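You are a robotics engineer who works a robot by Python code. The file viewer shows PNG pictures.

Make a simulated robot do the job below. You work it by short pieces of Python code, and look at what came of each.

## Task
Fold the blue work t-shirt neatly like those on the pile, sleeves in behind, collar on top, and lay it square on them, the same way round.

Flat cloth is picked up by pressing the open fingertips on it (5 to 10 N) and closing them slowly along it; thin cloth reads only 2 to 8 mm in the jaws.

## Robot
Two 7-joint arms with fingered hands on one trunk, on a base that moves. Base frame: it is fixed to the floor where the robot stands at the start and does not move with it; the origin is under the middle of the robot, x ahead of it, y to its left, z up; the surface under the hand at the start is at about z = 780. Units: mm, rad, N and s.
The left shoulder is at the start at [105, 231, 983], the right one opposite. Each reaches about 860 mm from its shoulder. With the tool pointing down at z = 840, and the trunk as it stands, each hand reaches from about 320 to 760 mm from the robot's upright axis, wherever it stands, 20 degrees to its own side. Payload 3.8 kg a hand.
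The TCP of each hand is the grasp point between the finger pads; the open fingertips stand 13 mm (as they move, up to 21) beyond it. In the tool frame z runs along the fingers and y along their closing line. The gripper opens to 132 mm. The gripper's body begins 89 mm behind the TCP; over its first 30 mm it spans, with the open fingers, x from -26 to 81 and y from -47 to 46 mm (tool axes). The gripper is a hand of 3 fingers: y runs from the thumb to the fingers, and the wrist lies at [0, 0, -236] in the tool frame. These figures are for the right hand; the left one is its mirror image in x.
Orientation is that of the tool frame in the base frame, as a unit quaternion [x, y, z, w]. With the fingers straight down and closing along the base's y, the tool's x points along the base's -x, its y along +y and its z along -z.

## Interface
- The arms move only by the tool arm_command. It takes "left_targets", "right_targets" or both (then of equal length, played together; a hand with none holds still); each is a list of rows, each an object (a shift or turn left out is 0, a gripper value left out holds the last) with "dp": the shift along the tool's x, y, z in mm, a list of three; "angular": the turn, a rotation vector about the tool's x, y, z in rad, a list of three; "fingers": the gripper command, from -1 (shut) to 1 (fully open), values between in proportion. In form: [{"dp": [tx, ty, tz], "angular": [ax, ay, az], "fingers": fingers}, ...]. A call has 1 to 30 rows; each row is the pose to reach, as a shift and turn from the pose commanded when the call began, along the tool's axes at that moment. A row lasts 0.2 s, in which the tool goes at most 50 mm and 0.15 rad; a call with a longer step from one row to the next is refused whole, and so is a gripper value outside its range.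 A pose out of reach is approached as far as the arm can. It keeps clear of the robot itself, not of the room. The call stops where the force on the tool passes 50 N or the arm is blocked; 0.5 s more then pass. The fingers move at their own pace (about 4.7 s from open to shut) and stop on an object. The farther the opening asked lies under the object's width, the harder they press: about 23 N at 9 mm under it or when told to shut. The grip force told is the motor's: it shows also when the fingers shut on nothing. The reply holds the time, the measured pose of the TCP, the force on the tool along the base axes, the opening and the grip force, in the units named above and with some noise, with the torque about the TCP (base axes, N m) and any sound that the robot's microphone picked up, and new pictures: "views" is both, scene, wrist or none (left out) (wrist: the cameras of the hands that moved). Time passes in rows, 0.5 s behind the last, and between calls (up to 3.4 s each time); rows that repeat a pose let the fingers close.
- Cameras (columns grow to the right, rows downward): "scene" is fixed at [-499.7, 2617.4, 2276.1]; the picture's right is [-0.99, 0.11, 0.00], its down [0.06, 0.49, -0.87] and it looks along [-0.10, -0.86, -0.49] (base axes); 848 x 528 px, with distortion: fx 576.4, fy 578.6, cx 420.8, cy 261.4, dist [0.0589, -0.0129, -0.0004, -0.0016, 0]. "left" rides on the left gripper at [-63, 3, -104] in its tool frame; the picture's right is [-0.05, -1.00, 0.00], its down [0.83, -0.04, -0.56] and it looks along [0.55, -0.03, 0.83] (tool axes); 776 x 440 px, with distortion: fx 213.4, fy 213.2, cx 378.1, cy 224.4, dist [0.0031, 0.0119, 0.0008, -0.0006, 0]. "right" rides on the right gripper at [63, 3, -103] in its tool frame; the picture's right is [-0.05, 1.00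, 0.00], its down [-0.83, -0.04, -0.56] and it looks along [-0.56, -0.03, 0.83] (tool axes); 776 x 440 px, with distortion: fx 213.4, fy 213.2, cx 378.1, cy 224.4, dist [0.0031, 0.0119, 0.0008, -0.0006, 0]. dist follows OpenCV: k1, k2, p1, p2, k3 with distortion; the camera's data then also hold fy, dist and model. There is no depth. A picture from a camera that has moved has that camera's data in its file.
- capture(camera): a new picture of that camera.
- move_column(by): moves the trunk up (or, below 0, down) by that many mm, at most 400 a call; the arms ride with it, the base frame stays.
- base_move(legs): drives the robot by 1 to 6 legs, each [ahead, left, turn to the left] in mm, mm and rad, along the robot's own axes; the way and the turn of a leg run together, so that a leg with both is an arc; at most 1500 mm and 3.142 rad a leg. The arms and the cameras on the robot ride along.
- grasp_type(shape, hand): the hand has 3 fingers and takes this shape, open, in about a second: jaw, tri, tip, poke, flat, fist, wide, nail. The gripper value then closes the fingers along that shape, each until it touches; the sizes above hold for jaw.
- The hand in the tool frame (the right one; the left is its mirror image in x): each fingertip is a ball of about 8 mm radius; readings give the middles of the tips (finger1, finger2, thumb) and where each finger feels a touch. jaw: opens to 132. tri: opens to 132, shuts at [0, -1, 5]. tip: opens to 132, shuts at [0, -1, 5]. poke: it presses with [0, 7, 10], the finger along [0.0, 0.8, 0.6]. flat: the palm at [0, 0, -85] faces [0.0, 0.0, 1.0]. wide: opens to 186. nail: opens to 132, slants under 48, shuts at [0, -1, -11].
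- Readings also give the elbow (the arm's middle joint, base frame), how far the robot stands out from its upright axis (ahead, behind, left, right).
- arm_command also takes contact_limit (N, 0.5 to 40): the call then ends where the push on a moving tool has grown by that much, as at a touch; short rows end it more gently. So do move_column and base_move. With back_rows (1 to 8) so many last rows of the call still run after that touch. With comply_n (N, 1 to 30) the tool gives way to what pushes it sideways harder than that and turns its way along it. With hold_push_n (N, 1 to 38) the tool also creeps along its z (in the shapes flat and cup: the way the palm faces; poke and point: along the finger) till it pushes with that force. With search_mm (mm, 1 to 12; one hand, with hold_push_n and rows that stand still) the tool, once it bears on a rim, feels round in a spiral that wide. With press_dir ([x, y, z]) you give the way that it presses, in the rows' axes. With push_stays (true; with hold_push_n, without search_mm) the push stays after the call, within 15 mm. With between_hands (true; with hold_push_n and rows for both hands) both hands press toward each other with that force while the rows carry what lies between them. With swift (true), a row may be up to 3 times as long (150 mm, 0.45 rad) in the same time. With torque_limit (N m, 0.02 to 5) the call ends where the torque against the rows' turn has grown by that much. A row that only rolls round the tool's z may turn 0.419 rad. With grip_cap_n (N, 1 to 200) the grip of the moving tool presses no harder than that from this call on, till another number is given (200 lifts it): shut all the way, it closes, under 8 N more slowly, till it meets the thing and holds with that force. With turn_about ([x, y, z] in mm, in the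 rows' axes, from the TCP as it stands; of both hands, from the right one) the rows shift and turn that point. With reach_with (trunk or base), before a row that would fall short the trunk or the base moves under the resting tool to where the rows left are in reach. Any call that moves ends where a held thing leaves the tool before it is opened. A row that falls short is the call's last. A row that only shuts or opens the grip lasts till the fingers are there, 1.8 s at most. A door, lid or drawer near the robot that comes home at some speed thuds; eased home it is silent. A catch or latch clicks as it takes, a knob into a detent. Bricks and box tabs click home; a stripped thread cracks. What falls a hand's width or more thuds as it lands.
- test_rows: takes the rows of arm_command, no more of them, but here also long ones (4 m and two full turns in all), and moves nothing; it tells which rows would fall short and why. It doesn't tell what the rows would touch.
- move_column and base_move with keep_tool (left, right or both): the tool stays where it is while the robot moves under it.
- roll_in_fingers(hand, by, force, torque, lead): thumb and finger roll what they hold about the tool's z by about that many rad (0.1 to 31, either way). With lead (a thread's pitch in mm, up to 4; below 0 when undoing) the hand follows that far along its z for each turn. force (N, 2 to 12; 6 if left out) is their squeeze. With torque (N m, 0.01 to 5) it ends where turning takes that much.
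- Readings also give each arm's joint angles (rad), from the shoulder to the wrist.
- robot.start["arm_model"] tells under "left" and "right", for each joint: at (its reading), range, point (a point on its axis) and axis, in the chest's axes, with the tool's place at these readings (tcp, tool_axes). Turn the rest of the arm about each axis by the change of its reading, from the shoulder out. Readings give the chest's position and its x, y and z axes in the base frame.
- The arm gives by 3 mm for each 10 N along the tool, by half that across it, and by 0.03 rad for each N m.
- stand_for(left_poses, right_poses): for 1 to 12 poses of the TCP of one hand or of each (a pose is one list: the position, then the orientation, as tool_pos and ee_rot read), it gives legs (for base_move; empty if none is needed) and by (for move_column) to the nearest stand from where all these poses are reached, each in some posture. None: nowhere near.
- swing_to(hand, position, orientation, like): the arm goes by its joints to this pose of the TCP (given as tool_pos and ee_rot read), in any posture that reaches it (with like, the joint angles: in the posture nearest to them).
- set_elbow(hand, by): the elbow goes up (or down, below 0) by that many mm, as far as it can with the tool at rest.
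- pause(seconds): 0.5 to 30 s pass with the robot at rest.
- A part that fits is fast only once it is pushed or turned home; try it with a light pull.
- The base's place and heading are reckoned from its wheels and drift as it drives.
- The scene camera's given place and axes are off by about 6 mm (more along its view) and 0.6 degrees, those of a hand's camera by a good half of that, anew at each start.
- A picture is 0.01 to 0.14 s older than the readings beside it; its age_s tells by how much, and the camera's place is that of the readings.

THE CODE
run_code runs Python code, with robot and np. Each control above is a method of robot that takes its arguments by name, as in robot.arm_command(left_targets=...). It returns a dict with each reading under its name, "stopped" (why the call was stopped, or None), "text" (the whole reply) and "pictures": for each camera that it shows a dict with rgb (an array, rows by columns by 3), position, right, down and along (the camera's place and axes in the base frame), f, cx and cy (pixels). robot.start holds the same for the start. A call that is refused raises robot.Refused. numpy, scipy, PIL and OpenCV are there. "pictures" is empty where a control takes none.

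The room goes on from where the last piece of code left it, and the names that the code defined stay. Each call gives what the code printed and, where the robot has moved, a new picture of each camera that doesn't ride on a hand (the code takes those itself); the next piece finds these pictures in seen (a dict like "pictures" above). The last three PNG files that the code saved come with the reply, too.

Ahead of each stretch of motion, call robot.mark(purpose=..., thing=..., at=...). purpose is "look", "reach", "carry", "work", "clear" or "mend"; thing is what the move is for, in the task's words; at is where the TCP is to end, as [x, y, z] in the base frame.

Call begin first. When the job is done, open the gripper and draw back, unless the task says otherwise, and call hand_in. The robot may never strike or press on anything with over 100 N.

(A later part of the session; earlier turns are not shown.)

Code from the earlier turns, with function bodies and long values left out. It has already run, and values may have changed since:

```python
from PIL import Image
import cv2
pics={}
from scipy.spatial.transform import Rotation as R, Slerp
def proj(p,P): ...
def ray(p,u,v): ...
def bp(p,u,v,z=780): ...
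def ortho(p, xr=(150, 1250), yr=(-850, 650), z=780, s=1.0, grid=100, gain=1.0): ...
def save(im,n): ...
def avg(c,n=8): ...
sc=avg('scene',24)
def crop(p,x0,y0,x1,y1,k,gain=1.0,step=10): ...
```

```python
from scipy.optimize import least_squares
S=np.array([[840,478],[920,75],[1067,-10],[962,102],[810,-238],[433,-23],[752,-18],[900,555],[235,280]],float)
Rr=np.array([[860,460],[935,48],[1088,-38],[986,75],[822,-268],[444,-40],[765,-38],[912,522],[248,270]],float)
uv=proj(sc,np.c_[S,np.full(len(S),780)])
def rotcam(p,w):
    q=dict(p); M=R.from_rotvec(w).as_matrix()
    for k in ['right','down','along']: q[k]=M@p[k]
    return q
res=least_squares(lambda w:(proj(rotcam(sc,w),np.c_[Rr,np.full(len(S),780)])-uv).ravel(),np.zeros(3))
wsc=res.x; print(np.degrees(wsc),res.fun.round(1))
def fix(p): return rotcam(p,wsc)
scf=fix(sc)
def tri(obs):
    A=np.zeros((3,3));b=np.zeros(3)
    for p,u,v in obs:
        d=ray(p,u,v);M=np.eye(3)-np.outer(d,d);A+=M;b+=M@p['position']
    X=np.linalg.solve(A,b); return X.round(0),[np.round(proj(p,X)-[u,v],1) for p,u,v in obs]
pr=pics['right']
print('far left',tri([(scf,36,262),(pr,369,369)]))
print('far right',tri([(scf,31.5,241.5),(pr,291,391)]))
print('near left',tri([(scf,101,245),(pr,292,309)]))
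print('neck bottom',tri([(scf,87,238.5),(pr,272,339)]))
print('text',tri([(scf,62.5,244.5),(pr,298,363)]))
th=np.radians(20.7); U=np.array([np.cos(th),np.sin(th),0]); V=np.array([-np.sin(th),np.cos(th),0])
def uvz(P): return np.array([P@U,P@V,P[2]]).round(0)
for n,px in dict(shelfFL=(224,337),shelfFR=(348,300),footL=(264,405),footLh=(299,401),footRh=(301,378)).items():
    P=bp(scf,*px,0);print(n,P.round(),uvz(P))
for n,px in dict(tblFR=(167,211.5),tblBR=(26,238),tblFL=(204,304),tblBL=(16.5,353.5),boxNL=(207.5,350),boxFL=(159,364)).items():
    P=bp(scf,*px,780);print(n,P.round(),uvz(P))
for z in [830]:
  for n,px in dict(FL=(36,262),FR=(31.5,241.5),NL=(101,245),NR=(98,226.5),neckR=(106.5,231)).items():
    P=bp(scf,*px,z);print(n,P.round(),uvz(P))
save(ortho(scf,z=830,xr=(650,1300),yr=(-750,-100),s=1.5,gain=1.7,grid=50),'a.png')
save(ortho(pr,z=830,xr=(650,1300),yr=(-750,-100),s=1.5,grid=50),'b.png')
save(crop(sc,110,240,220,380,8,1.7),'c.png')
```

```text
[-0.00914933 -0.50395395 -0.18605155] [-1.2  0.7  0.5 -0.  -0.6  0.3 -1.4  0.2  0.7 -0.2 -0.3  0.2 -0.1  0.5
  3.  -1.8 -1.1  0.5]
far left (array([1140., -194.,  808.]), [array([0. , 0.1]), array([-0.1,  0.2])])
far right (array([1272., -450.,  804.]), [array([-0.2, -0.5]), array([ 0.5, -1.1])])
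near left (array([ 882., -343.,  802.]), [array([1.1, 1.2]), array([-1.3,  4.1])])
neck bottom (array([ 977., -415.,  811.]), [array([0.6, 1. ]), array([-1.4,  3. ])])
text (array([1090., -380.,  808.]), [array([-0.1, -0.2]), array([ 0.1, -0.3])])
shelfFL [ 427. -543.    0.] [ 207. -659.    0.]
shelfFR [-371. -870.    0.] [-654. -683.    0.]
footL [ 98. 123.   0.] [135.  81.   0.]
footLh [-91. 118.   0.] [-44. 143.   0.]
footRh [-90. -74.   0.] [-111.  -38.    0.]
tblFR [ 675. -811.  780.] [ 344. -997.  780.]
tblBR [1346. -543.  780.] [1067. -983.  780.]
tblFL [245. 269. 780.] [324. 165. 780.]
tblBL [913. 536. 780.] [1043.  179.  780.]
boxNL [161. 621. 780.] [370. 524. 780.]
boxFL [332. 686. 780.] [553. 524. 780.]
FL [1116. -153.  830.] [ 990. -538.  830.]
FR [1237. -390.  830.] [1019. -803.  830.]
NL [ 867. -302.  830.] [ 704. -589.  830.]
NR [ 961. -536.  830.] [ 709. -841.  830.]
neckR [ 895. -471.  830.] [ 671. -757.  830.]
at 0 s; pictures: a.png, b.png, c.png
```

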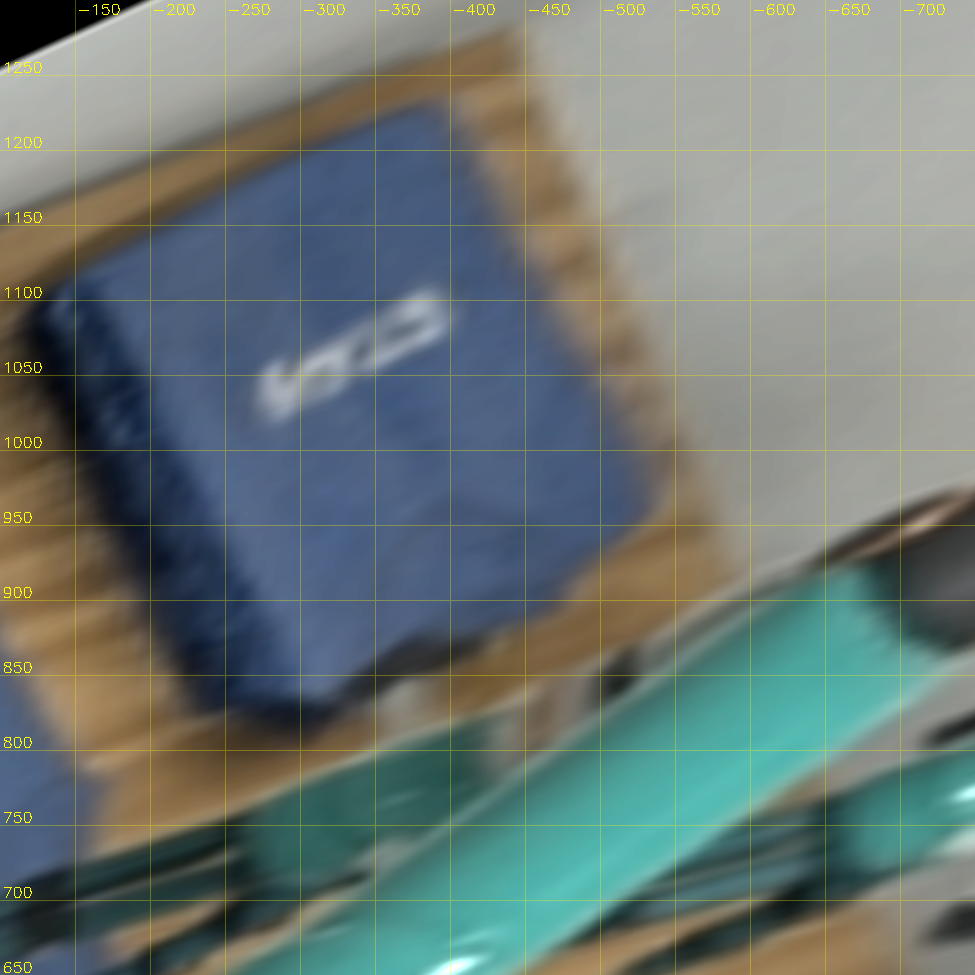

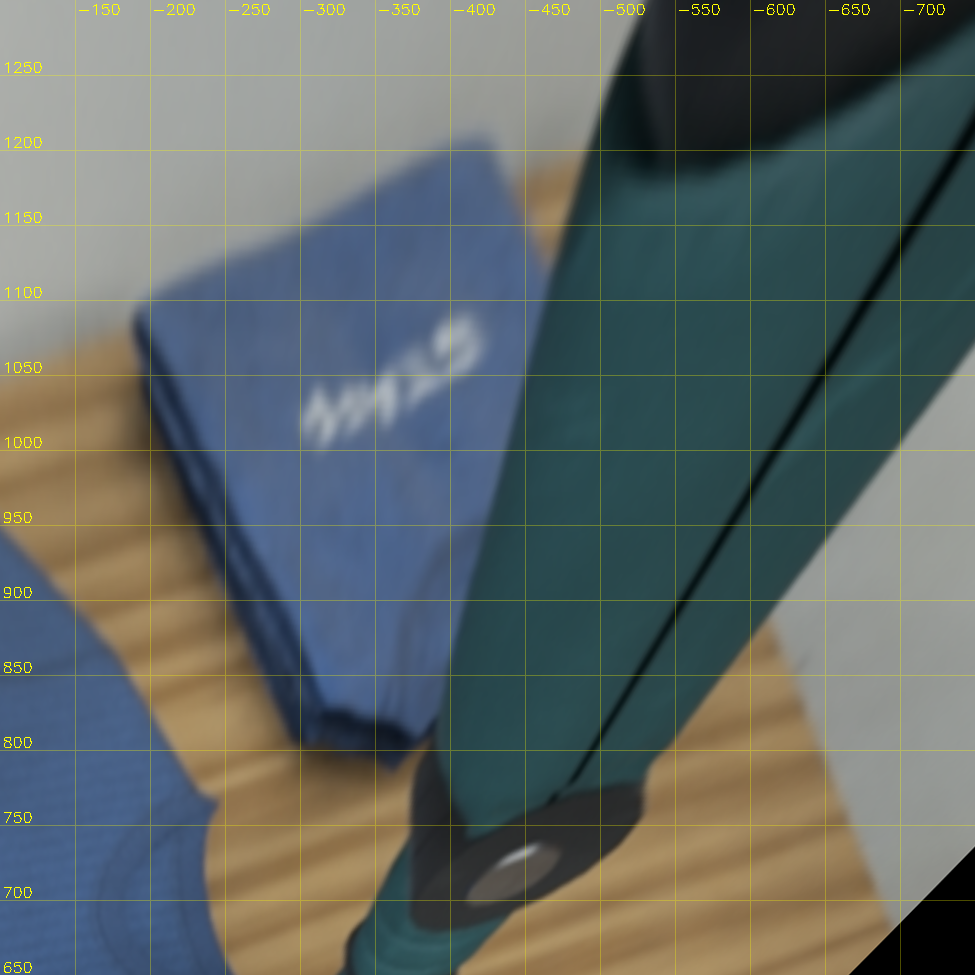

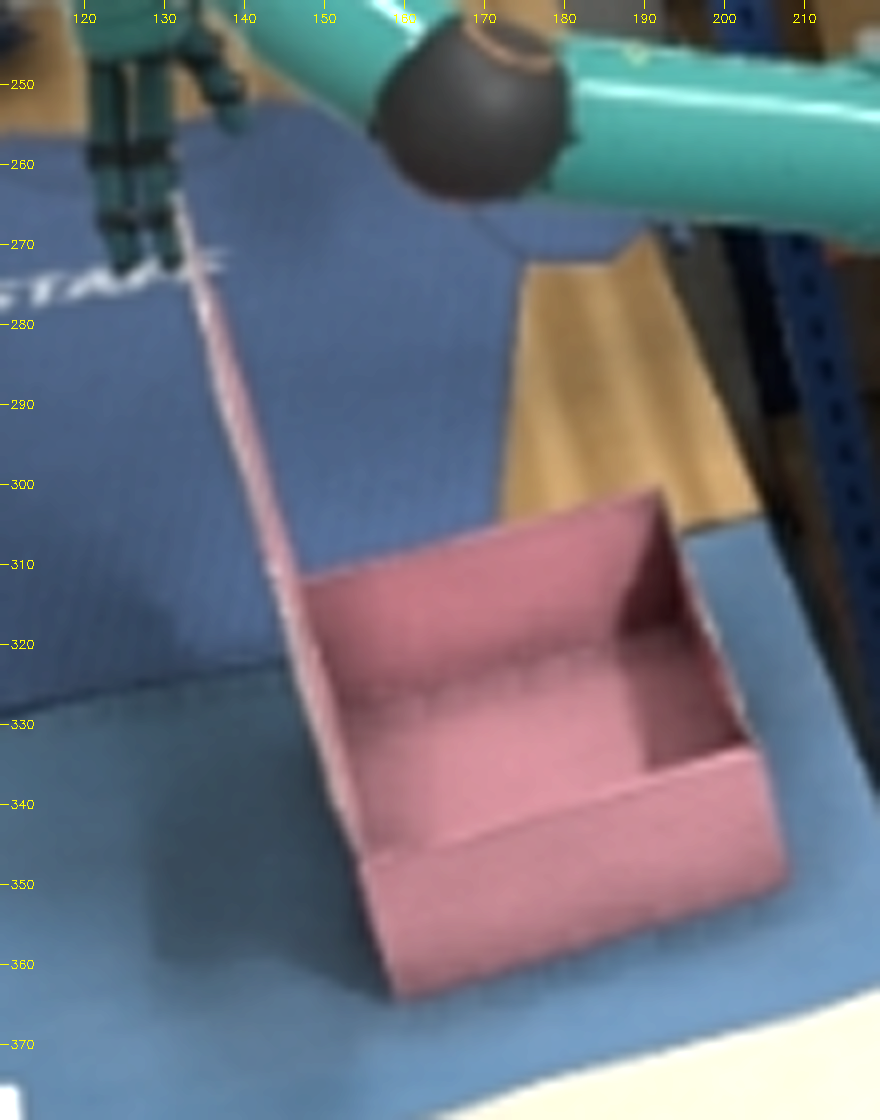

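```python
def ori(yaw=0,tilt=0,side=0):
    # tool down, closing along base y at yaw 0; tilt>0: fingers lean toward heading 'side'
    M=R.from_euler('z',yaw,degrees=True)*R.from_quat([0,1,0,0])
    ax=np.array([np.sin(np.radians(side)),-np.cos(np.radians(side)),0])
    return R.from_rotvec(ax*np.radians(tilt))*M
for z in [830,1000]:
  for tilt in [0,45]:
    for x in [700,750,800,850,900,950,1000,1100]:
        r=robot.stand_for(right_poses=[[x,-200,z]+list(ori(0,tilt).as_quat())],left_poses=[[x,200,z]+list(ori(0,tilt).as_quat())])
        print(z,tilt,x,{k:v for k,v in r.items() if k in('legs','by')} if r else None)
print(r)
print(robot.test_rows(right_targets=[{'dp':[-260,-80,150]}])['text'])
print(robot.test_rows(right_targets=[{'dp':[-320,-80,150]}])['text'])
```

```text
830 0 700 {'legs': [[150.0, -75.0, 0.0]], 'by': 0.0}
830 0 750 {'legs': [[225.0, -150.0, 0.0]], 'by': 0.0}
830 0 800 {'legs': [[225.0, -75.0, 0.0]], 'by': 100.0}
830 0 850 {'legs': [[300.0, -150.0, 0.0]], 'by': 100.0}
830 0 900 {'legs': [[300.0, -150.0, 0.0]], 'by': 100.0}
830 0 950 {'legs': [[300.0, -150.0, 0.0]], 'by': 100.0}
830 0 1000 {'legs': None, 'by': None}
830 0 1100 {'legs': None, 'by': None}
830 45 700 {'legs': [], 'by': 0.0}
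830 45 750 {'legs': [], 'by': 0.0}
830 45 800 {'legs': [[75.0, 0.0, 0.0]], 'by': 0.0}
830 45 850 {'legs': [[75.0, 0.0, 0.0]], 'by': -100.0}
830 45 900 {'legs': [[150.0, -75.0, 0.0]], 'by': 0.0}
830 45 950 {'legs': [[225.0, -150.0, 0.0]], 'by': 0.0}
830 45 1000 {'legs': [[300.0, -150.0, 0.0]], 'by': 100.0}
830 45 1100 {'legs': [[300.0, -150.0, 0.0]], 'by': 100.0}
1000 0 700 {'legs': [[150.0, -75.0, 0.0]], 'by': 100.0}
1000 0 750 {'legs': [[225.0, -75.0, 0.0]], 'by': 100.0}
1000 0 800 {'legs': [[300.0, -150.0, 0.0]], 'by': 100.0}
1000 0 850 {'legs': [[375.0, -225.0, 0.0]], 'by': 200.0}
1000 0 900 {'legs': [[375.0, -150.0, 0.0], [0.0, 0.0, 0.262]], 'by': 200.0}
1000 0 950 {'legs': None, 'by': None}
1000 0 1000 {'legs': None, 'by': None}
1000 0 1100 {'legs': None, 'by': None}
1000 45 700 {'legs': [], 'by': 0.0}
1000 45 750 {'legs': [[75.0, 0.0, 0.0]], 'by': 0.0}
1000 45 800 {'legs': [[75.0, 0.0, 0.0]], 'by': 0.0}
1000 45 850 {'legs': [[150.0, -75.0, 0.0]], 'by': 0.0}
1000 45 900 {'legs': [[225.0, -150.0, 0.0]], 'by': 0.0}
1000 45 950 {'legs': [[225.0, -75.0, 0.0]], 'by': 100.0}
1000 45 1000 {'legs': [[300.0, -150.0, 0.0]], 'by': 100.0}
1000 45 1100 {'legs': [[300.0, -150.0, 0.0]], 'by': 100.0}
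{'stopped': None, 'text': 'legs: [[300.0, -150.0, 0.0]]\nby: 100.0', 'legs': [[300.0, -150.0, 0.0]], 'by': 100.0, 'pictures': {}}
right hand would fall short: row 1 (row 1: the arm is stretched; short by 101.0 mm and 0.0 rad; no clear posture reaches the last pose from here; it does with the base 200.0 mm ahead and 0.0 to the left; it does with the tool turned by [0.0, -0.524, 0.0] rad about the base axes; with reach_with the robot looks for a place from which the rows are in reach)
right fingertips at the last pose, as now bent (base frame): [[788.0, -141.0, 823.0], [812.0, -141.0, 823.0], [799.0, -290.0, 824.0]]
right hand would fall short: row 1 (row 1: the arm is stretched; short by 172.0 mm and 0.0 rad; no clear posture reaches the last pose from here; it does with the base 200.0 mm ahead and 0.0 to the left; with reach_with the robot looks for a place from which the rows are in reach)
right fingertips at the last pose, as now bent (base frame): [[848.0, -141.0, 823.0], [872.0, -141.0, 822.0], [859.0, -290.0, 823.0]]
at 0 s; pictures: scene
```

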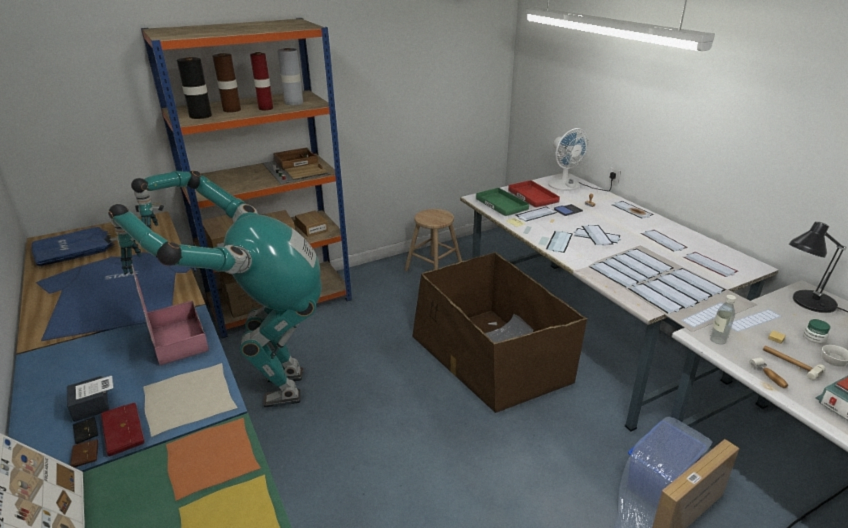

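```python
pa=np.radians(27); PU=np.array([np.cos(pa),np.sin(pa),0]); PV=np.array([-np.sin(pa),np.cos(pa),0])
far=np.array([1206,-322,0.])
for back in [0,30,100]:
 for half in [120,90]:
  for tilt in [0,15,30,45,60]:
    out=[]
    for yaw in [27+90,27-90,27]:
        q=list(ori(yaw,tilt,15).as_quat())
        L=far-back*PU+half*PV+[0,0,835]; Rr_=far-back*PU-half*PV+[0,0,835]
        r=robot.stand_for(right_poses=[list(Rr_)+q],left_poses=[list(L)+q])
        out.append((r['legs'],r['by']))
    print(back,half,tilt,out)
```

```text
0 120 0 [(None, None), (None, None), (None, None)]
0 120 15 [(None, None), (None, None), (None, None)]
0 120 30 [(None, None), (None, None), (None, None)]
0 120 45 [(None, None), (None, None), (None, None)]
0 120 60 [(None, None), (None, None), (None, None)]
0 90 0 [(None, None), (None, None), (None, None)]
0 90 15 [(None, None), (None, None), (None, None)]
0 90 30 [(None, None), (None, None), (None, None)]
0 90 45 [(None, None), (None, None), (None, None)]
0 90 60 [(None, None), (None, None), (None, None)]
30 120 0 [(None, None), (None, None), (None, None)]
30 120 15 [(None, None), (None, None), (None, None)]
30 120 30 [(None, None), (None, None), (None, None)]
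30 120 45 [(None, None), (None, None), (None, None)]
30 120 60 [(None, None), (None, None), (None, None)]
30 90 0 [(None, None), (None, None), (None, None)]
30 90 15 [(None, None), (None, None), (None, None)]
30 90 30 [(None, None), (None, None), (None, None)]
30 90 45 [(None, None), (None, None), (None, None)]
30 90 60 [(None, None), (None, None), (None, None)]
100 120 0 [(None, None), (None, None), (None, None)]
100 120 15 [(None, None), (None, None), (None, None)]
100 120 30 [(None, None), (None, None), (None, None)]
100 120 45 [(None, None), (None, None), (None, None)]
100 120 60 [(None, None), (None, None), (None, None)]
100 90 0 [(None, None), (None, None), (None, None)]
100 90 15 [(None, None), (None, None), (None, None)]
100 90 30 [(None, None), (None, None), (None, None)]
100 90 45 [(None, None), (None, None), (None, None)]
100 90 60 [(None, None), (None, None), (None, None)]
at 0 s; pictures: scene
```

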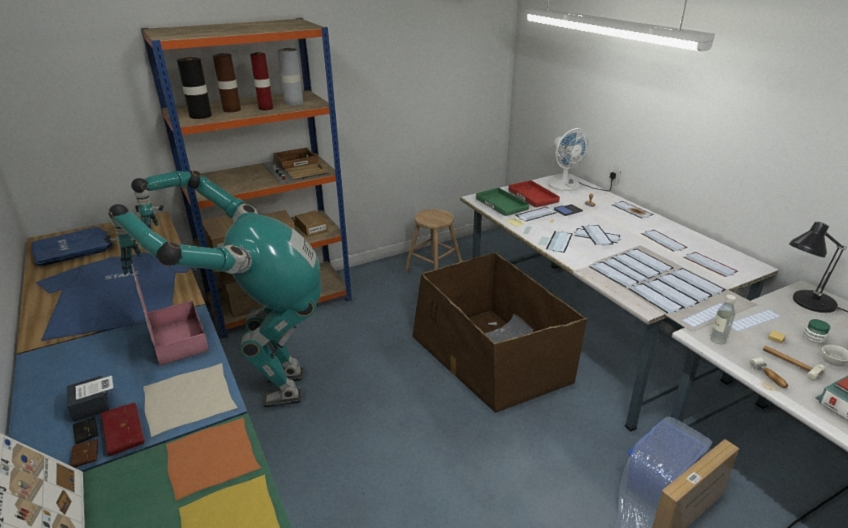

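```python
def sf(L=None,Rp=None):
    kw={}
    if L is not None: kw['left_poses']=L
    if Rp is not None: kw['right_poses']=Rp
    r=robot.stand_for(**kw); return r['legs'],r['by']
def pose(p,o): return [float(x) for x in p]+[float(x) for x in o.as_quat()]
for y in [600,900,1200,1500,2000]:
    print('y',y,sf([pose([300,y+150,1100],ori(0,45))],[pose([300,y-150,1100],ori(0,45))]))
for back in [0,50,100,150,200,250,300,340]:
  for tilt in [0,30,60,80]:
    o=ori(27+90,tilt,5)
    L=far-back*PU+110*PV+[0,0,835]; Rr_=far-back*PU-110*PV+[0,0,835]
    print(back,tilt,'both',sf([pose(L,o)],[pose(Rr_,o)]),'L',sf([pose(L,o)]),'R',sf(None,[pose(Rr_,o)]))
```

```text
y 600 ([[-75.0, 300.0, 0.0]], 0.0)
y 900 ([[0.0, 525.0, 0.0]], 100.0)
y 1200 ([[-300.0, 900.0, 0.0], [0.0, 0.0, 0.262]], 100.0)
y 1500 ([[-300.0, 1200.0, 0.0], [0.0, 0.0, 0.262]], 100.0)
y 2000 (None, None)
0 0 both (None, None) L (None, None) R (None, None)
0 30 both (None, None) L ([[225.0, -225.0, 0.0], [0.0, 0.0, -1.047]], 0.0) R (None, None)
0 60 both (None, None) L ([[225.0, -225.0, 0.0], [0.0, 0.0, -1.047]], 0.0) R ([[300.0, -225.0, 0.0], [0.0, 0.0, 1.047]], 100.0)
0 80 both (None, None) L ([[225.0, -225.0, 0.0], [0.0, 0.0, -1.047]], 0.0) R ([[300.0, -225.0, 0.0], [0.0, 0.0, 1.047]], 100.0)
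50 0 both (None, None) L (None, None) R (None, None)
50 30 both (None, None) L ([[225.0, -225.0, 0.0], [0.0, 0.0, -1.047]], 0.0) R ([[300.0, -225.0, 0.0], [0.0, 0.0, 1.047]], 100.0)
50 60 both (None, None) L ([[225.0, -225.0, 0.0], [0.0, 0.0, -1.047]], 0.0) R ([[300.0, -225.0, 0.0], [0.0, 0.0, 0.524]], 100.0)
50 80 both (None, None) L ([[150.0, -300.0, 0.0], [0.0, 0.0, -0.524]], -200.0) R ([[300.0, -225.0, 0.0], [0.0, 0.0, 0.524]], 100.0)
100 0 both (None, None) L (None, None) R (None, None)
100 30 both (None, None) L ([[225.0, -225.0, 0.0], [0.0, 0.0, -1.047]], 0.0) R ([[375.0, -225.0, 0.0], [0.0, 0.0, 0.524]], 200.0)
100 60 both ([[300.0, -225.0, 0.0]], 100.0) L ([[150.0, -150.0, 0.0], [0.0, 0.0, -1.047]], 0.0) R ([[300.0, -225.0, 0.0], [0.0, 0.0, 0.524]], 100.0)
100 80 both ([[300.0, -225.0, 0.0]], 100.0) L ([[150.0, -225.0, 0.0], [0.0, 0.0, -0.524]], -100.0) R ([[300.0, -225.0, 0.0], [0.0, 0.0, 0.524]], 100.0)
150 0 both (None, None) L ([[225.0, -225.0, 0.0], [0.0, 0.0, -1.047]], 0.0) R (None, None)
150 30 both (None, None) L ([[225.0, -225.0, 0.0], [0.0, 0.0, -1.047]], 0.0) R ([[375.0, -225.0, 0.0], [0.0, 0.0, 0.524]], 200.0)
150 60 both ([[300.0, -225.0, 0.0]], 100.0) L ([[300.0, -225.0, 0.0], [0.0, 0.0, -0.262]], 100.0) R ([[300.0, -225.0, 0.0], [0.0, 0.0, 0.262]], 100.0)
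150 80 both ([[300.0, -225.0, 0.0]], 100.0) L ([[150.0, -300.0, 0.0], [0.0, 0.0, -0.262]], -100.0) R ([[225.0, -225.0, 0.0], [0.0, 0.0, 0.524]], 0.0)
200 0 both (None, None) L ([[225.0, -225.0, 0.0], [0.0, 0.0, -1.047]], 0.0) R ([[375.0, -225.0, 0.0], [0.0, 0.0, 0.524]], 200.0)
200 30 both ([[300.0, -225.0, 0.0]], 100.0) L ([[150.0, -150.0, 0.0], [0.0, 0.0, -1.047]], 0.0) R ([[300.0, -225.0, 0.0], [0.0, 0.0, 0.524]], 100.0)
200 60 both ([[300.0, -225.0, 0.0]], 100.0) L ([[225.0, -225.0, 0.0], [0.0, 0.0, -0.262]], 0.0) R ([[225.0, -225.0, 0.0], [0.0, 0.0, 0.262]], 0.0)
200 80 both ([[300.0, -225.0, 0.0]], 100.0) L ([[225.0, -225.0, 0.0], [0.0, 0.0, -0.262]], 0.0) R ([[225.0, -225.0, 0.0], [0.0, 0.0, 0.262]], 0.0)
250 0 both (None, None) L ([[225.0, -225.0, 0.0], [0.0, 0.0, -1.047]], 0.0) R ([[375.0, -225.0, 0.0], [0.0, 0.0, 0.524]], 200.0)
250 30 both ([[300.0, -225.0, 0.0]], 100.0) L ([[300.0, -225.0, 0.0], [0.0, 0.0, -0.262]], 100.0) R ([[300.0, -225.0, 0.0], [0.0, 0.0, 0.262]], 100.0)
250 60 both ([[300.0, -225.0, 0.0]], 100.0) L ([[225.0, -225.0, 0.0], [0.0, 0.0, -0.262]], 0.0) R ([[225.0, -150.0, 0.0], [0.0, 0.0, 0.262]], 0.0)
250 80 both ([[150.0, -300.0, 0.0]], -200.0) L ([[225.0, -225.0, 0.0], [0.0, 0.0, -0.262]], 0.0) R ([[225.0, -225.0, 0.0]], 0.0)
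300 0 both (None, None) L ([[225.0, -225.0, 0.0], [0.0, 0.0, -1.047]], 0.0) R ([[375.0, -225.0, 0.0], [0.0, 0.0, 0.524]], 200.0)
300 30 both ([[300.0, -225.0, 0.0]], 100.0) L ([[300.0, -225.0, 0.0], [0.0, 0.0, -0.262]], 100.0) R ([[300.0, -225.0, 0.0]], 100.0)
300 60 both ([[300.0, -225.0, 0.0]], 100.0) L ([[225.0, -225.0, 0.0], [0.0, 0.0, -0.262]], 0.0) R ([[225.0, -150.0, 0.0]], 0.0)
300 80 both ([[225.0, -225.0, 0.0]], 0.0) L ([[150.0, -150.0, 0.0], [0.0, 0.0, -0.524]], 0.0) R ([[225.0, -150.0, 0.0]], 0.0)
340 0 both (None, None) L ([[150.0, -225.0, 0.0], [0.0, 0.0, -1.047]], 0.0) R ([[300.0, -225.0, 0.0], [0.0, 0.0, 0.524]], 100.0)
340 30 both ([[300.0, -225.0, 0.0]], 100.0) L ([[150.0, -225.0, 0.0], [0.0, 0.0, -0.524]], 0.0) R ([[300.0, -150.0, 0.0]], 100.0)
340 60 both ([[225.0, -225.0, 0.0], [0.0, 0.0, -0.262]], 0.0) L ([[150.0, -150.0, 0.0], [0.0, 0.0, -0.524]], 0.0) R ([[225.0, -150.0, 0.0]], 0.0)
340 80 both ([[150.0, -300.0, 0.0]], -100.0) L ([[150.0, -225.0, 0.0], [0.0, 0.0, -0.262]], 0.0) R ([[150.0, -150.0, 0.0]], -100.0)
at 0 s; pictures: scene
```

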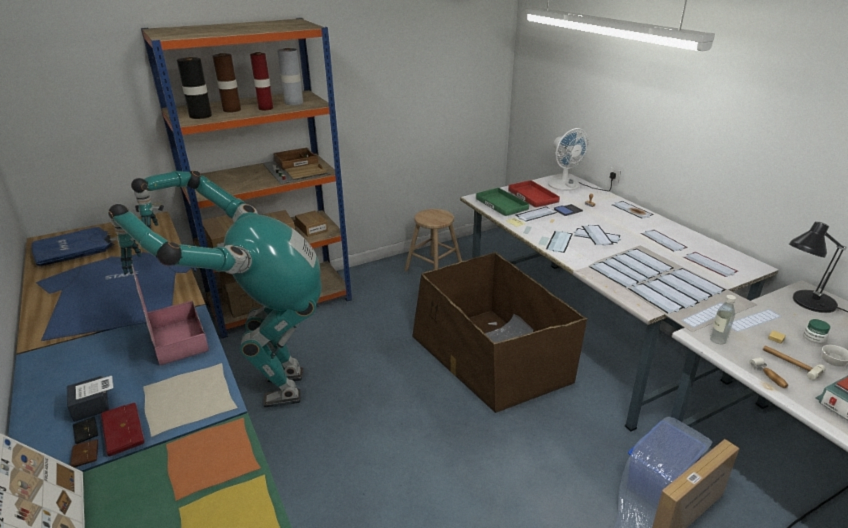

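```python
AM=robot.start['arm_model']
def fk(h,q,chest=None):
    m=AM[h]; Rm=np.eye(3); t=np.zeros(3); pts=[];axs=[]
    for i in range(7):
        a=np.array(m['axis'][i]); a=a/np.linalg.norm(a); p=np.array(m['point'][i])
        pts.append(Rm@p+t); axs.append(Rm@a)
        Ri=R.from_rotvec(a*(q[i]-m['at'][i])).as_matrix()
        t=Rm@(p-Ri@p)+t; Rm=Rm@Ri
    P=Rm@np.array(m['tcp'])+t; T=Rm@np.array(m['tool_axes']).T; pts=np.array(pts);axs=np.array(axs)
    if chest is not None:
        c,A=chest; P=A@P+c; T=A@T; pts=pts@A.T+c; axs=axs@A.T
    return P,T,pts,axs
def chest_of(r): return np.array(r['chest position'],float),np.array(r['chest axes'],float).T
def ik(h,P,o,chest,q0,n=1,marg=0.03):
    lo,hi=np.array(AM[h]['range']).T; lo=lo+marg;hi=hi-marg; best=None; rng=np.random.default_rng(0)
    for k in range(n):
        qs=np.clip(q0 if k==0 else np.array(q0)+rng.normal(0,0.7,7),lo+1e-3,hi-1e-3)
        def f(q):
            p,T,_,_=fk(h,q,chest)
            return np.r_[p-P,300*(R.from_matrix(T)*o.inv()).as_rotvec(),0.5*(q-q0)]
        s=least_squares(f,qs,bounds=(lo,hi),max_nfev=60)
        e=np.linalg.norm(s.fun[:6])
        if best is None or e<best[0]: best=(e,s.x)
        if e<0.5: break
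    return best
st=robot.start
print(fk('right',st['right_joint angles'],chest_of(st))[0],st['right_tool_pos'])
sa=np.radians(10.15); B=np.array([np.cos(sa),np.sin(sa),0]); A_=np.array([np.sin(sa),-np.cos(sa),0]); C0=np.array([617.5,419,0]); Z=np.array([0,0,1.])
def sh(s,t,z): return C0+s*A_+t*B+z*Z
Lp=[pose(sh(35,140,795),ori(100)),pose(sh(35,-110,1060),ori(100,25,10)),pose(sh(55,190,810),ori(100))]
Rp=[pose(sh(645,140,795),ori(100)),pose(sh(645,-110,1060),ori(100,25,10)),pose(sh(665,190,810),ori(100))]
print(np.round(Lp),np.round(Rp)); print(sf(Lp,Rp)); print(sf(Lp[:2],Rp[:2]))
pl=pics['left']
print('box FR bottom',bp(pl,277,166,780))
print('lid corner',tri([(scf,131.5,264),(pl,264,186)]))
for z in (850,860,870): print(z,bp(scf,204,333,z).round(),bp(scf,192,301,z).round(),bp(pl,320,276,z).round())
for z in (1000,1030,1060): print(z,uvz(bp(scf,131.5,264,z)))
print(uvz(bp(pl,277,166,780)),uvz(bp(pl,328,246,780)))
```

```text
[ 539.84321379 -133.19022827  978.41629932] [540.0, -133.5, 978.3]
[[ 7.61e+02  4.09e+02  7.95e+02 -1.00e+00  1.00e+00  0.00e+00  0.00e+00]
 [ 5.15e+02  3.65e+02  1.06e+03 -1.00e+00  1.00e+00 -0.00e+00  0.00e+00]
 [ 8.14e+02  3.98e+02  8.10e+02 -1.00e+00  1.00e+00  0.00e+00  0.00e+00]] [[ 8.69e+02 -1.91e+02  7.95e+02 -1.00e+00  1.00e+00  0.00e+00  0.00e+00]
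 [ 6.23e+02 -2.35e+02  1.06e+03 -1.00e+00  1.00e+00 -0.00e+00  0.00e+00]
 [ 9.22e+02 -2.02e+02  8.10e+02 -1.00e+00  1.00e+00  0.00e+00  0.00e+00]]
([[300.0, -75.0, 0.0], [0.0, 0.0, 0.262]], 100.0)
([[300.0, -75.0, 0.0], [0.0, 0.0, 0.262]], 100.0)
box FR bottom [430.05447291 442.3567095  780.        ]
lid corner (array([ 497.,  326., 1036.]), [array([-4.3,  1.8]), array([21.6, 31.5])])
850 [166. 598. 850.] [267. 347. 850.] [246. 375. 850.]
860 [161. 613. 860.] [262. 363. 860.] [258. 372. 860.]
870 [157. 627. 870.] [256. 379. 870.] [269. 368. 870.]
1000 [ 567.   48. 1000.]
1030 [ 564.  109. 1030.]
1060 [ 561.  170. 1060.]
[559. 262. 780.] [376. 256. 780.]
at 0 s; pictures: scene
```

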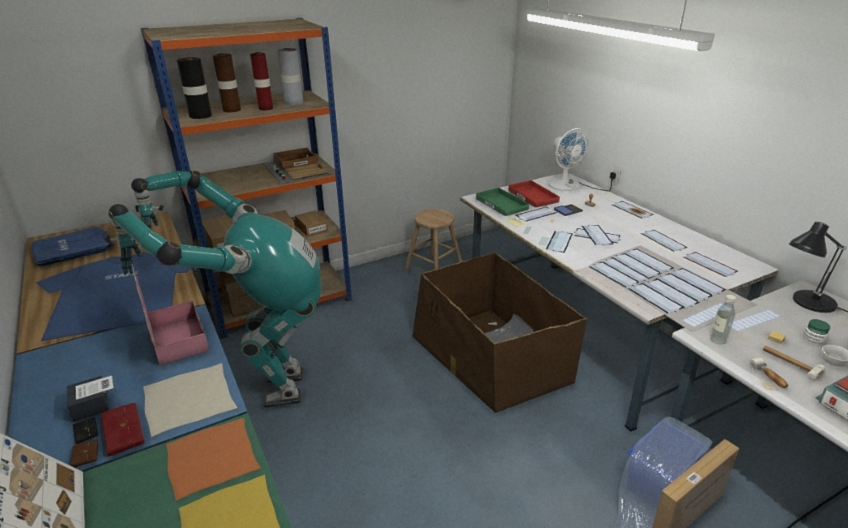

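```python
def show(r,keys=('stopped','time_s','left_tool_pos','left_ee_rot','left_ft_force','left_grip_width','left_grip_force','left_elbow','right_tool_pos','right_ee_rot','right_ft_force','right_grip_width','right_grip_force','right_elbow','robot x, y, heading','chest position')):
    print('; '.join(f"{k}: {r[k]}" for k in keys if k in r))
robot.mark(purpose='reach',thing='blue work t-shirt',at=[869,-191,795])
st=robot.move_column(by=100); print(st['text'])
```

```text
time_s: 1.7
left_tool_pos: [493.9, 279.7, 1123.2]
left_ee_rot: [-0.001, 1.0, -0.002, -0.005]
left_ft_force: [-0.4, -0.1, -0.1]
left_moment: [0.0, -0.07, -0.02]
left_grip_width: 132.0
left_grip_force: 0.1
left_shape: jaw
left_fingertips: [[-11.6, 74.3, 4.8], [12.3, 73.3, 4.7], [0.1, -75.1, 4.4]]
left_joint angles: [2.51, 1.361, -1.381, 1.478, -1.122, 2.012, -0.805]
left_elbow: [286.1, 443.1, 1222.9]
right_tool_pos: [540.4, -133.5, 1077.6]
right_ee_rot: [0.002, 1.0, 0.0, -0.002]
right_ft_force: [0.0, 0.1, -0.1]
right_moment: [0.01, 0.0, 0.01]
right_grip_width: 132.0
right_grip_force: 0.0
right_shape: jaw
right_fingertips: [[12.0, 73.5, 5.2], [-11.8, 73.3, 5.5], [-0.7, -74.5, 4.0]]
right_joint angles: [2.393, 0.988, -1.285, 1.356, -1.21, 1.904, 2.552]
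right_elbow: [362.0, -348.2, 1207.1]
trunk travel left (down, up): [-361.0, 120.0]
robot x, y, heading: [-2.5, -0.3, 0.005]
stands out: [590.0, 280.0, 510.0, 420.0]
chest position: [45.0, 0.1, 1059.5]
chest axes: [[0.8814, 0.0, -0.4724], [0.0, 1.0, 0.0], [0.4724, 0.0, 0.8814]]
at 2 s; pictures: scene
```

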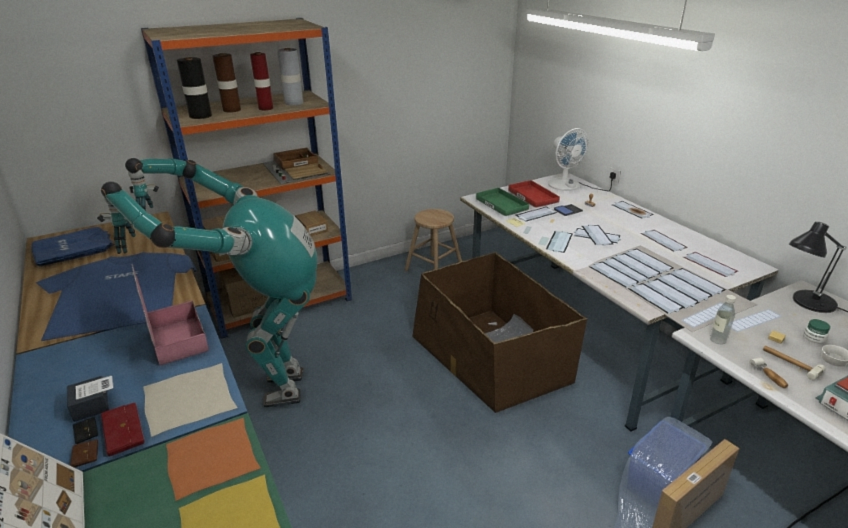

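```python
sc1=fix(avg('scene',16)); l1=avg('left',4); r1=avg('right',4); st1=st
save(crop(sc1,190,170,340,420,5,1.7),'a.png')
save(crop(l1,0,0,776,440,2,1,50),'b.png')
save(ortho(r1,z=808,xr=(650,1300),yr=(-750,-100),s=1.5,grid=50),'c.png')
```

```text
at 2 s; pictures: a.png, b.png, c.png
```

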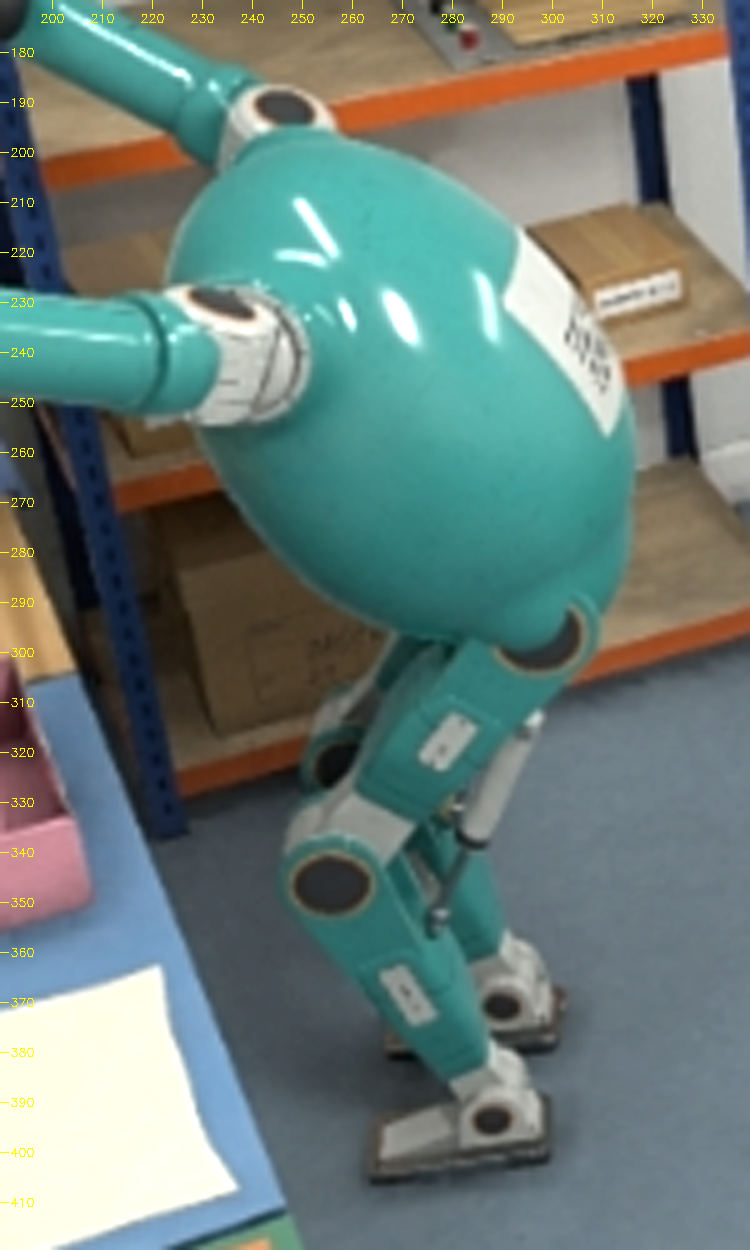

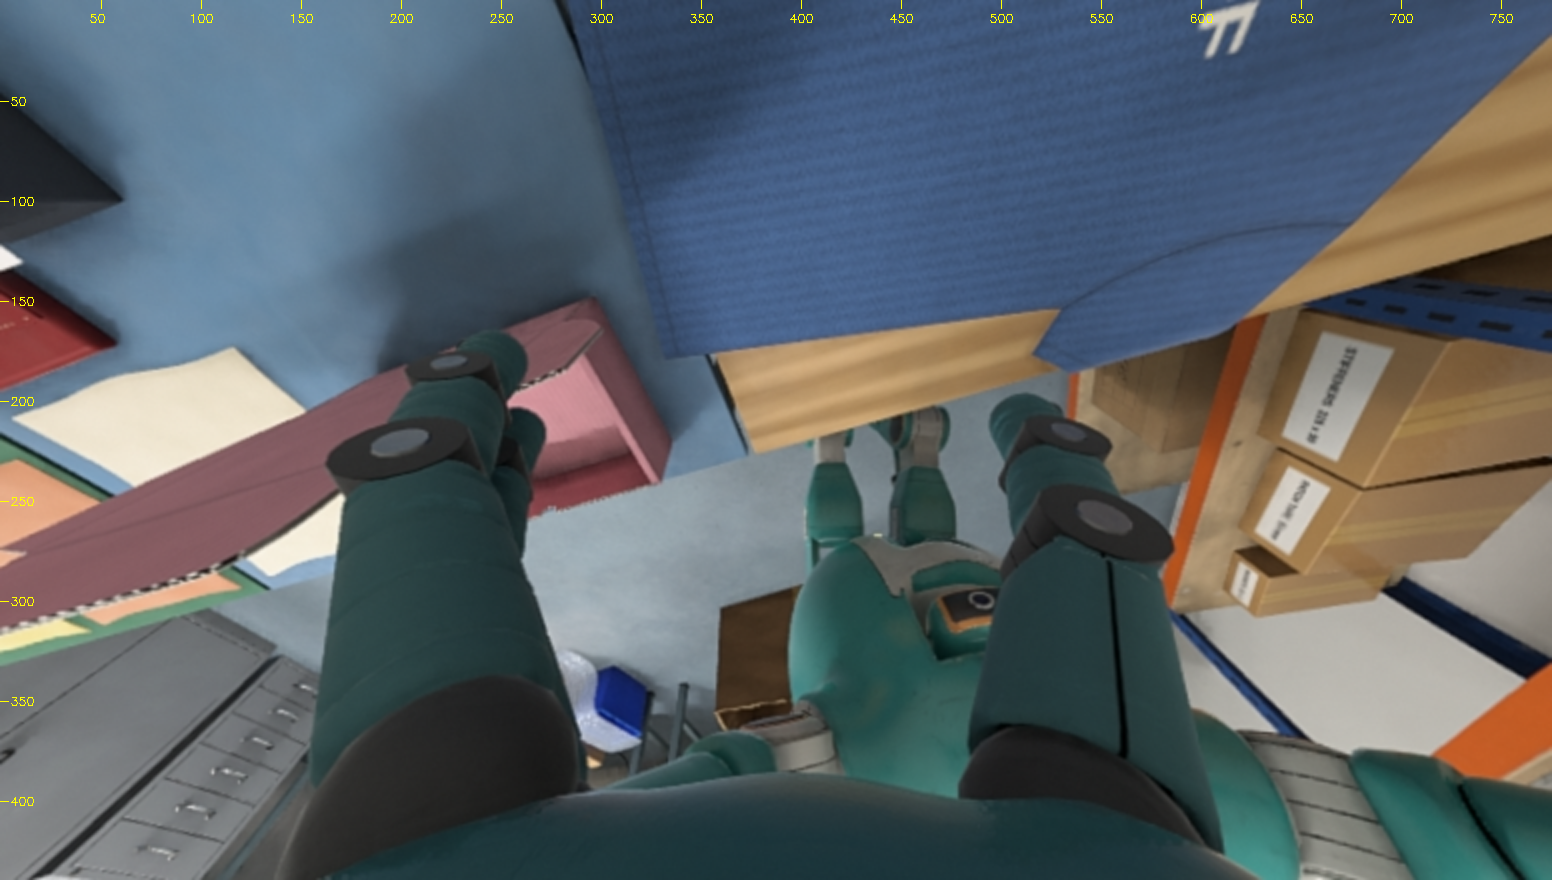

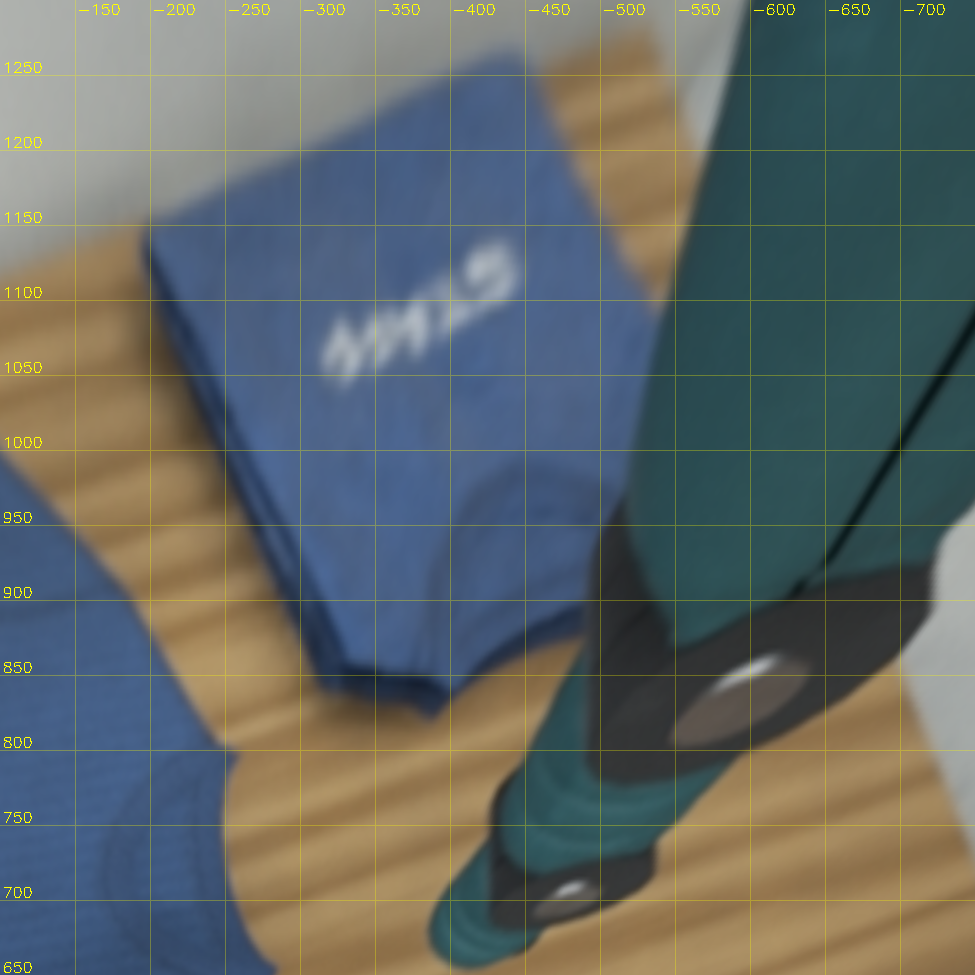

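```python
ch1=chest_of(st1)
sil=[(sc1,u,v) for u,v in [(222.5,225),(228,209),(237,200),(250,195),(270,200.5),(290,213),(305,229),(315,250),(316.5,265),(228,256),(237,271),(250,285),(265,295)]]+[(l1,u,v) for u,v in [(394.5,322),(398,297),(410,277),(428,268)]]
def tf(x):
    c=np.array([x[0],0,x[1]]); ax=x[2:5]; out=[]
    for p,u,v in sil:
        o=(ch1[1].T@(p['position']-ch1[0])-c)/ax; d=ch1[1].T@ray(p,u,v)/ax; d/=np.linalg.norm(d)
        out.append(200*(np.linalg.norm(o-(o@d)*d)-1))
    return out
s=least_squares(tf,[0,-150,190,200,300]); TOR=s.x; print(TOR.round(),s.fun.round())
def chest_at(x,y,hd,by):
    cx=np.interp(by,[-100,0,100,220],[76,61.4,45,23]); cz=np.interp(by,[-100,0,100,220],[872,966.3,1059.5,1170]); tl=np.interp(by,[-100,0,100,220],[41.2,34.7,28.2,20.4])
    Rz=R.from_euler('z',hd,degrees=True)
    return Rz.apply([cx,0,cz])+[x,y,0],(Rz*R.from_euler('y',tl,degrees=True)).as_matrix()
g=np.random.default_rng(0).normal(size=(20000,3)); g/=np.linalg.norm(g,axis=1)[:,None]
def torso(ch): return (g*TOR[2:5]+[TOR[0],0,TOR[1]])@ch[1].T+ch[0]
def clear(ch):
    P=torso(ch); u=P@U; v=P@V
    dt=np.hypot(np.maximum(330-u,0),np.maximum(np.maximum(P[:,2]-780,740-P[:,2]),0)).min()
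    ds=np.hypot(np.maximum(u-230,0),np.maximum(v+655,0)).min()
    return round(dt),round(ds)
for s_ in [(300,-75,15,100),(300,-150,0,100),(225,-150,0,0),(225,-225,-60,0),(375,-225,0,200),(375,-150,15,200),(300,-225,0,100),(150,-300,0,-100),(375,-225,30,200),(375,-225,0,100),(375,-300,0,200),(300,-300,0,100)]:
    print(s_,uvz(np.array([s_[0],s_[1],0])),clear(chest_at(*s_)))
for n,px,y in [('kneeL',(255.5,346.5),130),('kneefront',(246,346),100),('hip',(298,297),150)]:
    d=ray(sc1,*px); print(n,(sc1['position']+d*(y-sc1['position'][1])/d[1]).round())
```

```text
[  -4. -187.  191.  207.  297.] [-5. -3.  0.  7.  1.  1.  3. -1. -8. -2. -2. -1. -0. -6.  2.  8.  4.]
(300, -75, 15, 100) [ 254. -176.    0.] (0, 276)
(300, -150, 0, 100) [ 228. -246.    0.] (0, 216)
(225, -150, 0, 0) [ 157. -220.    0.] (18, 242)
(225, -225, -60, 0) [ 131. -290.    0.] (3, 183)
(375, -225, 0, 200) [ 271. -343.    0.] (1, 121)
(375, -150, 15, 200) [ 298. -273.    0.] (0, 180)
(300, -225, 0, 100) [ 201. -317.    0.] (15, 146)
(150, -300, 0, -100) [  34. -334.    0.] (109, 127)
(375, -225, 30, 200) [ 271. -343.    0.] (4, 97)
(375, -225, 0, 100) [ 271. -343.    0.] (0, 120)
(375, -300, 0, 200) [ 245. -413.    0.] (20, 51)
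(300, -300, 0, 100) [ 175. -387.    0.] (39, 76)
kneeL [ 85. 130. 409.]
kneefront [139. 100. 394.]
hip [-165.  150.  705.]
at 2 s; pictures: none, as the robot has not moved
```

```python
def base_pose(r):
    c,A=chest_of(r); hd=np.arctan2(-A[0,1],A[1,1]); tl=np.degrees(np.arcsin(-A[2,0]))
    cx=np.interp(tl,[20.4,28.2,34.7,41.2],[23,45,61.4,76])
    return c[0]-cx*np.cos(hd),c[1]-cx*np.sin(hd),np.degrees(hd)
def leg_to(x,y,hd,r):
    x0,y0,h0=base_pose(r); dth=np.radians(hd-h0)
    d=R.from_euler('z',-h0-(hd-h0)/2,degrees=True).apply([x-x0,y-y0,0])/np.sinc(dth/2/np.pi)
    return [float(d[0]),float(d[1]),float(dth)]
P=195*U-190*V; lg=leg_to(P[0],P[1],10.5,st); print(P,lg,clear(chest_at(P[0],P[1],10.5,100)))
st=robot.base_move(legs=[lg]); print(st['text']); print(base_pose(st))
l2=avg('left',4); r2=avg('right',4); st2=st
save(crop(l2,0,0,776,440,2,1,50),'a.png')
save(crop(r2,0,0,776,440,2,1,50),'b.png')
save(ortho(r2,z=808,xr=(650,1300),yr=(-750,-100),s=1.5,grid=50),'c.png')
```

```text
[ 249.57180633 -108.80677132    0.        ] [238.86627429471244, -131.46748428704998, 0.1832595714594046] (24, 266)
time_s: 4.0
left_tool_pos: [685.4, 254.1, 1124.5]
left_ee_rot: [-0.091, 0.996, -0.002, -0.004]
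left_ft_force: [0.0, 0.1, 0.1]
left_moment: [-0.01, -0.01, 0.0]
left_grip_width: 132.0
left_grip_force: 0.1
left_shape: jaw
left_fingertips: [[-11.6, 74.3, 4.8], [12.3, 73.3, 4.7], [0.1, -75.1, 4.4]]
left_joint angles: [2.512, 1.361, -1.381, 1.477, -1.122, 2.012, -0.806]
left_elbow: [450.9, 378.0, 1223.1]
right_tool_pos: [805.1, -144.3, 1078.2]
right_ee_rot: [-0.087, 0.996, 0.0, -0.001]
right_ft_force: [0.0, 0.0, -0.1]
right_moment: [0.0, 0.0, 0.01]
right_grip_width: 132.0
right_grip_force: 0.1
right_shape: jaw
right_fingertips: [[12.0, 73.5, 5.2], [-11.8, 73.3, 5.5], [-0.7, -74.5, 4.0]]
right_joint angles: [2.395, 0.988, -1.285, 1.356, -1.21, 1.904, 2.552]
right_elbow: [667.0, -387.1, 1208.1]
trunk travel left (down, up): [-360.0, 121.0]
robot x, y, heading: [250.0, -106.2, 0.181]
stands out: [590.0, 280.0, 510.0, 420.0]
chest position: [293.6, -101.4, 1059.5]
chest axes: [[0.8671, 0.1577, -0.4725], [-0.1788, 0.9839, 0.0002], [0.4649, 0.0842, 0.8814]]
(np.float64(249.33429277915184), np.float64(-109.44422039951993), np.float64(10.299721851856207))
at 4 s; pictures: scene, a.png, b.png, c.png
```

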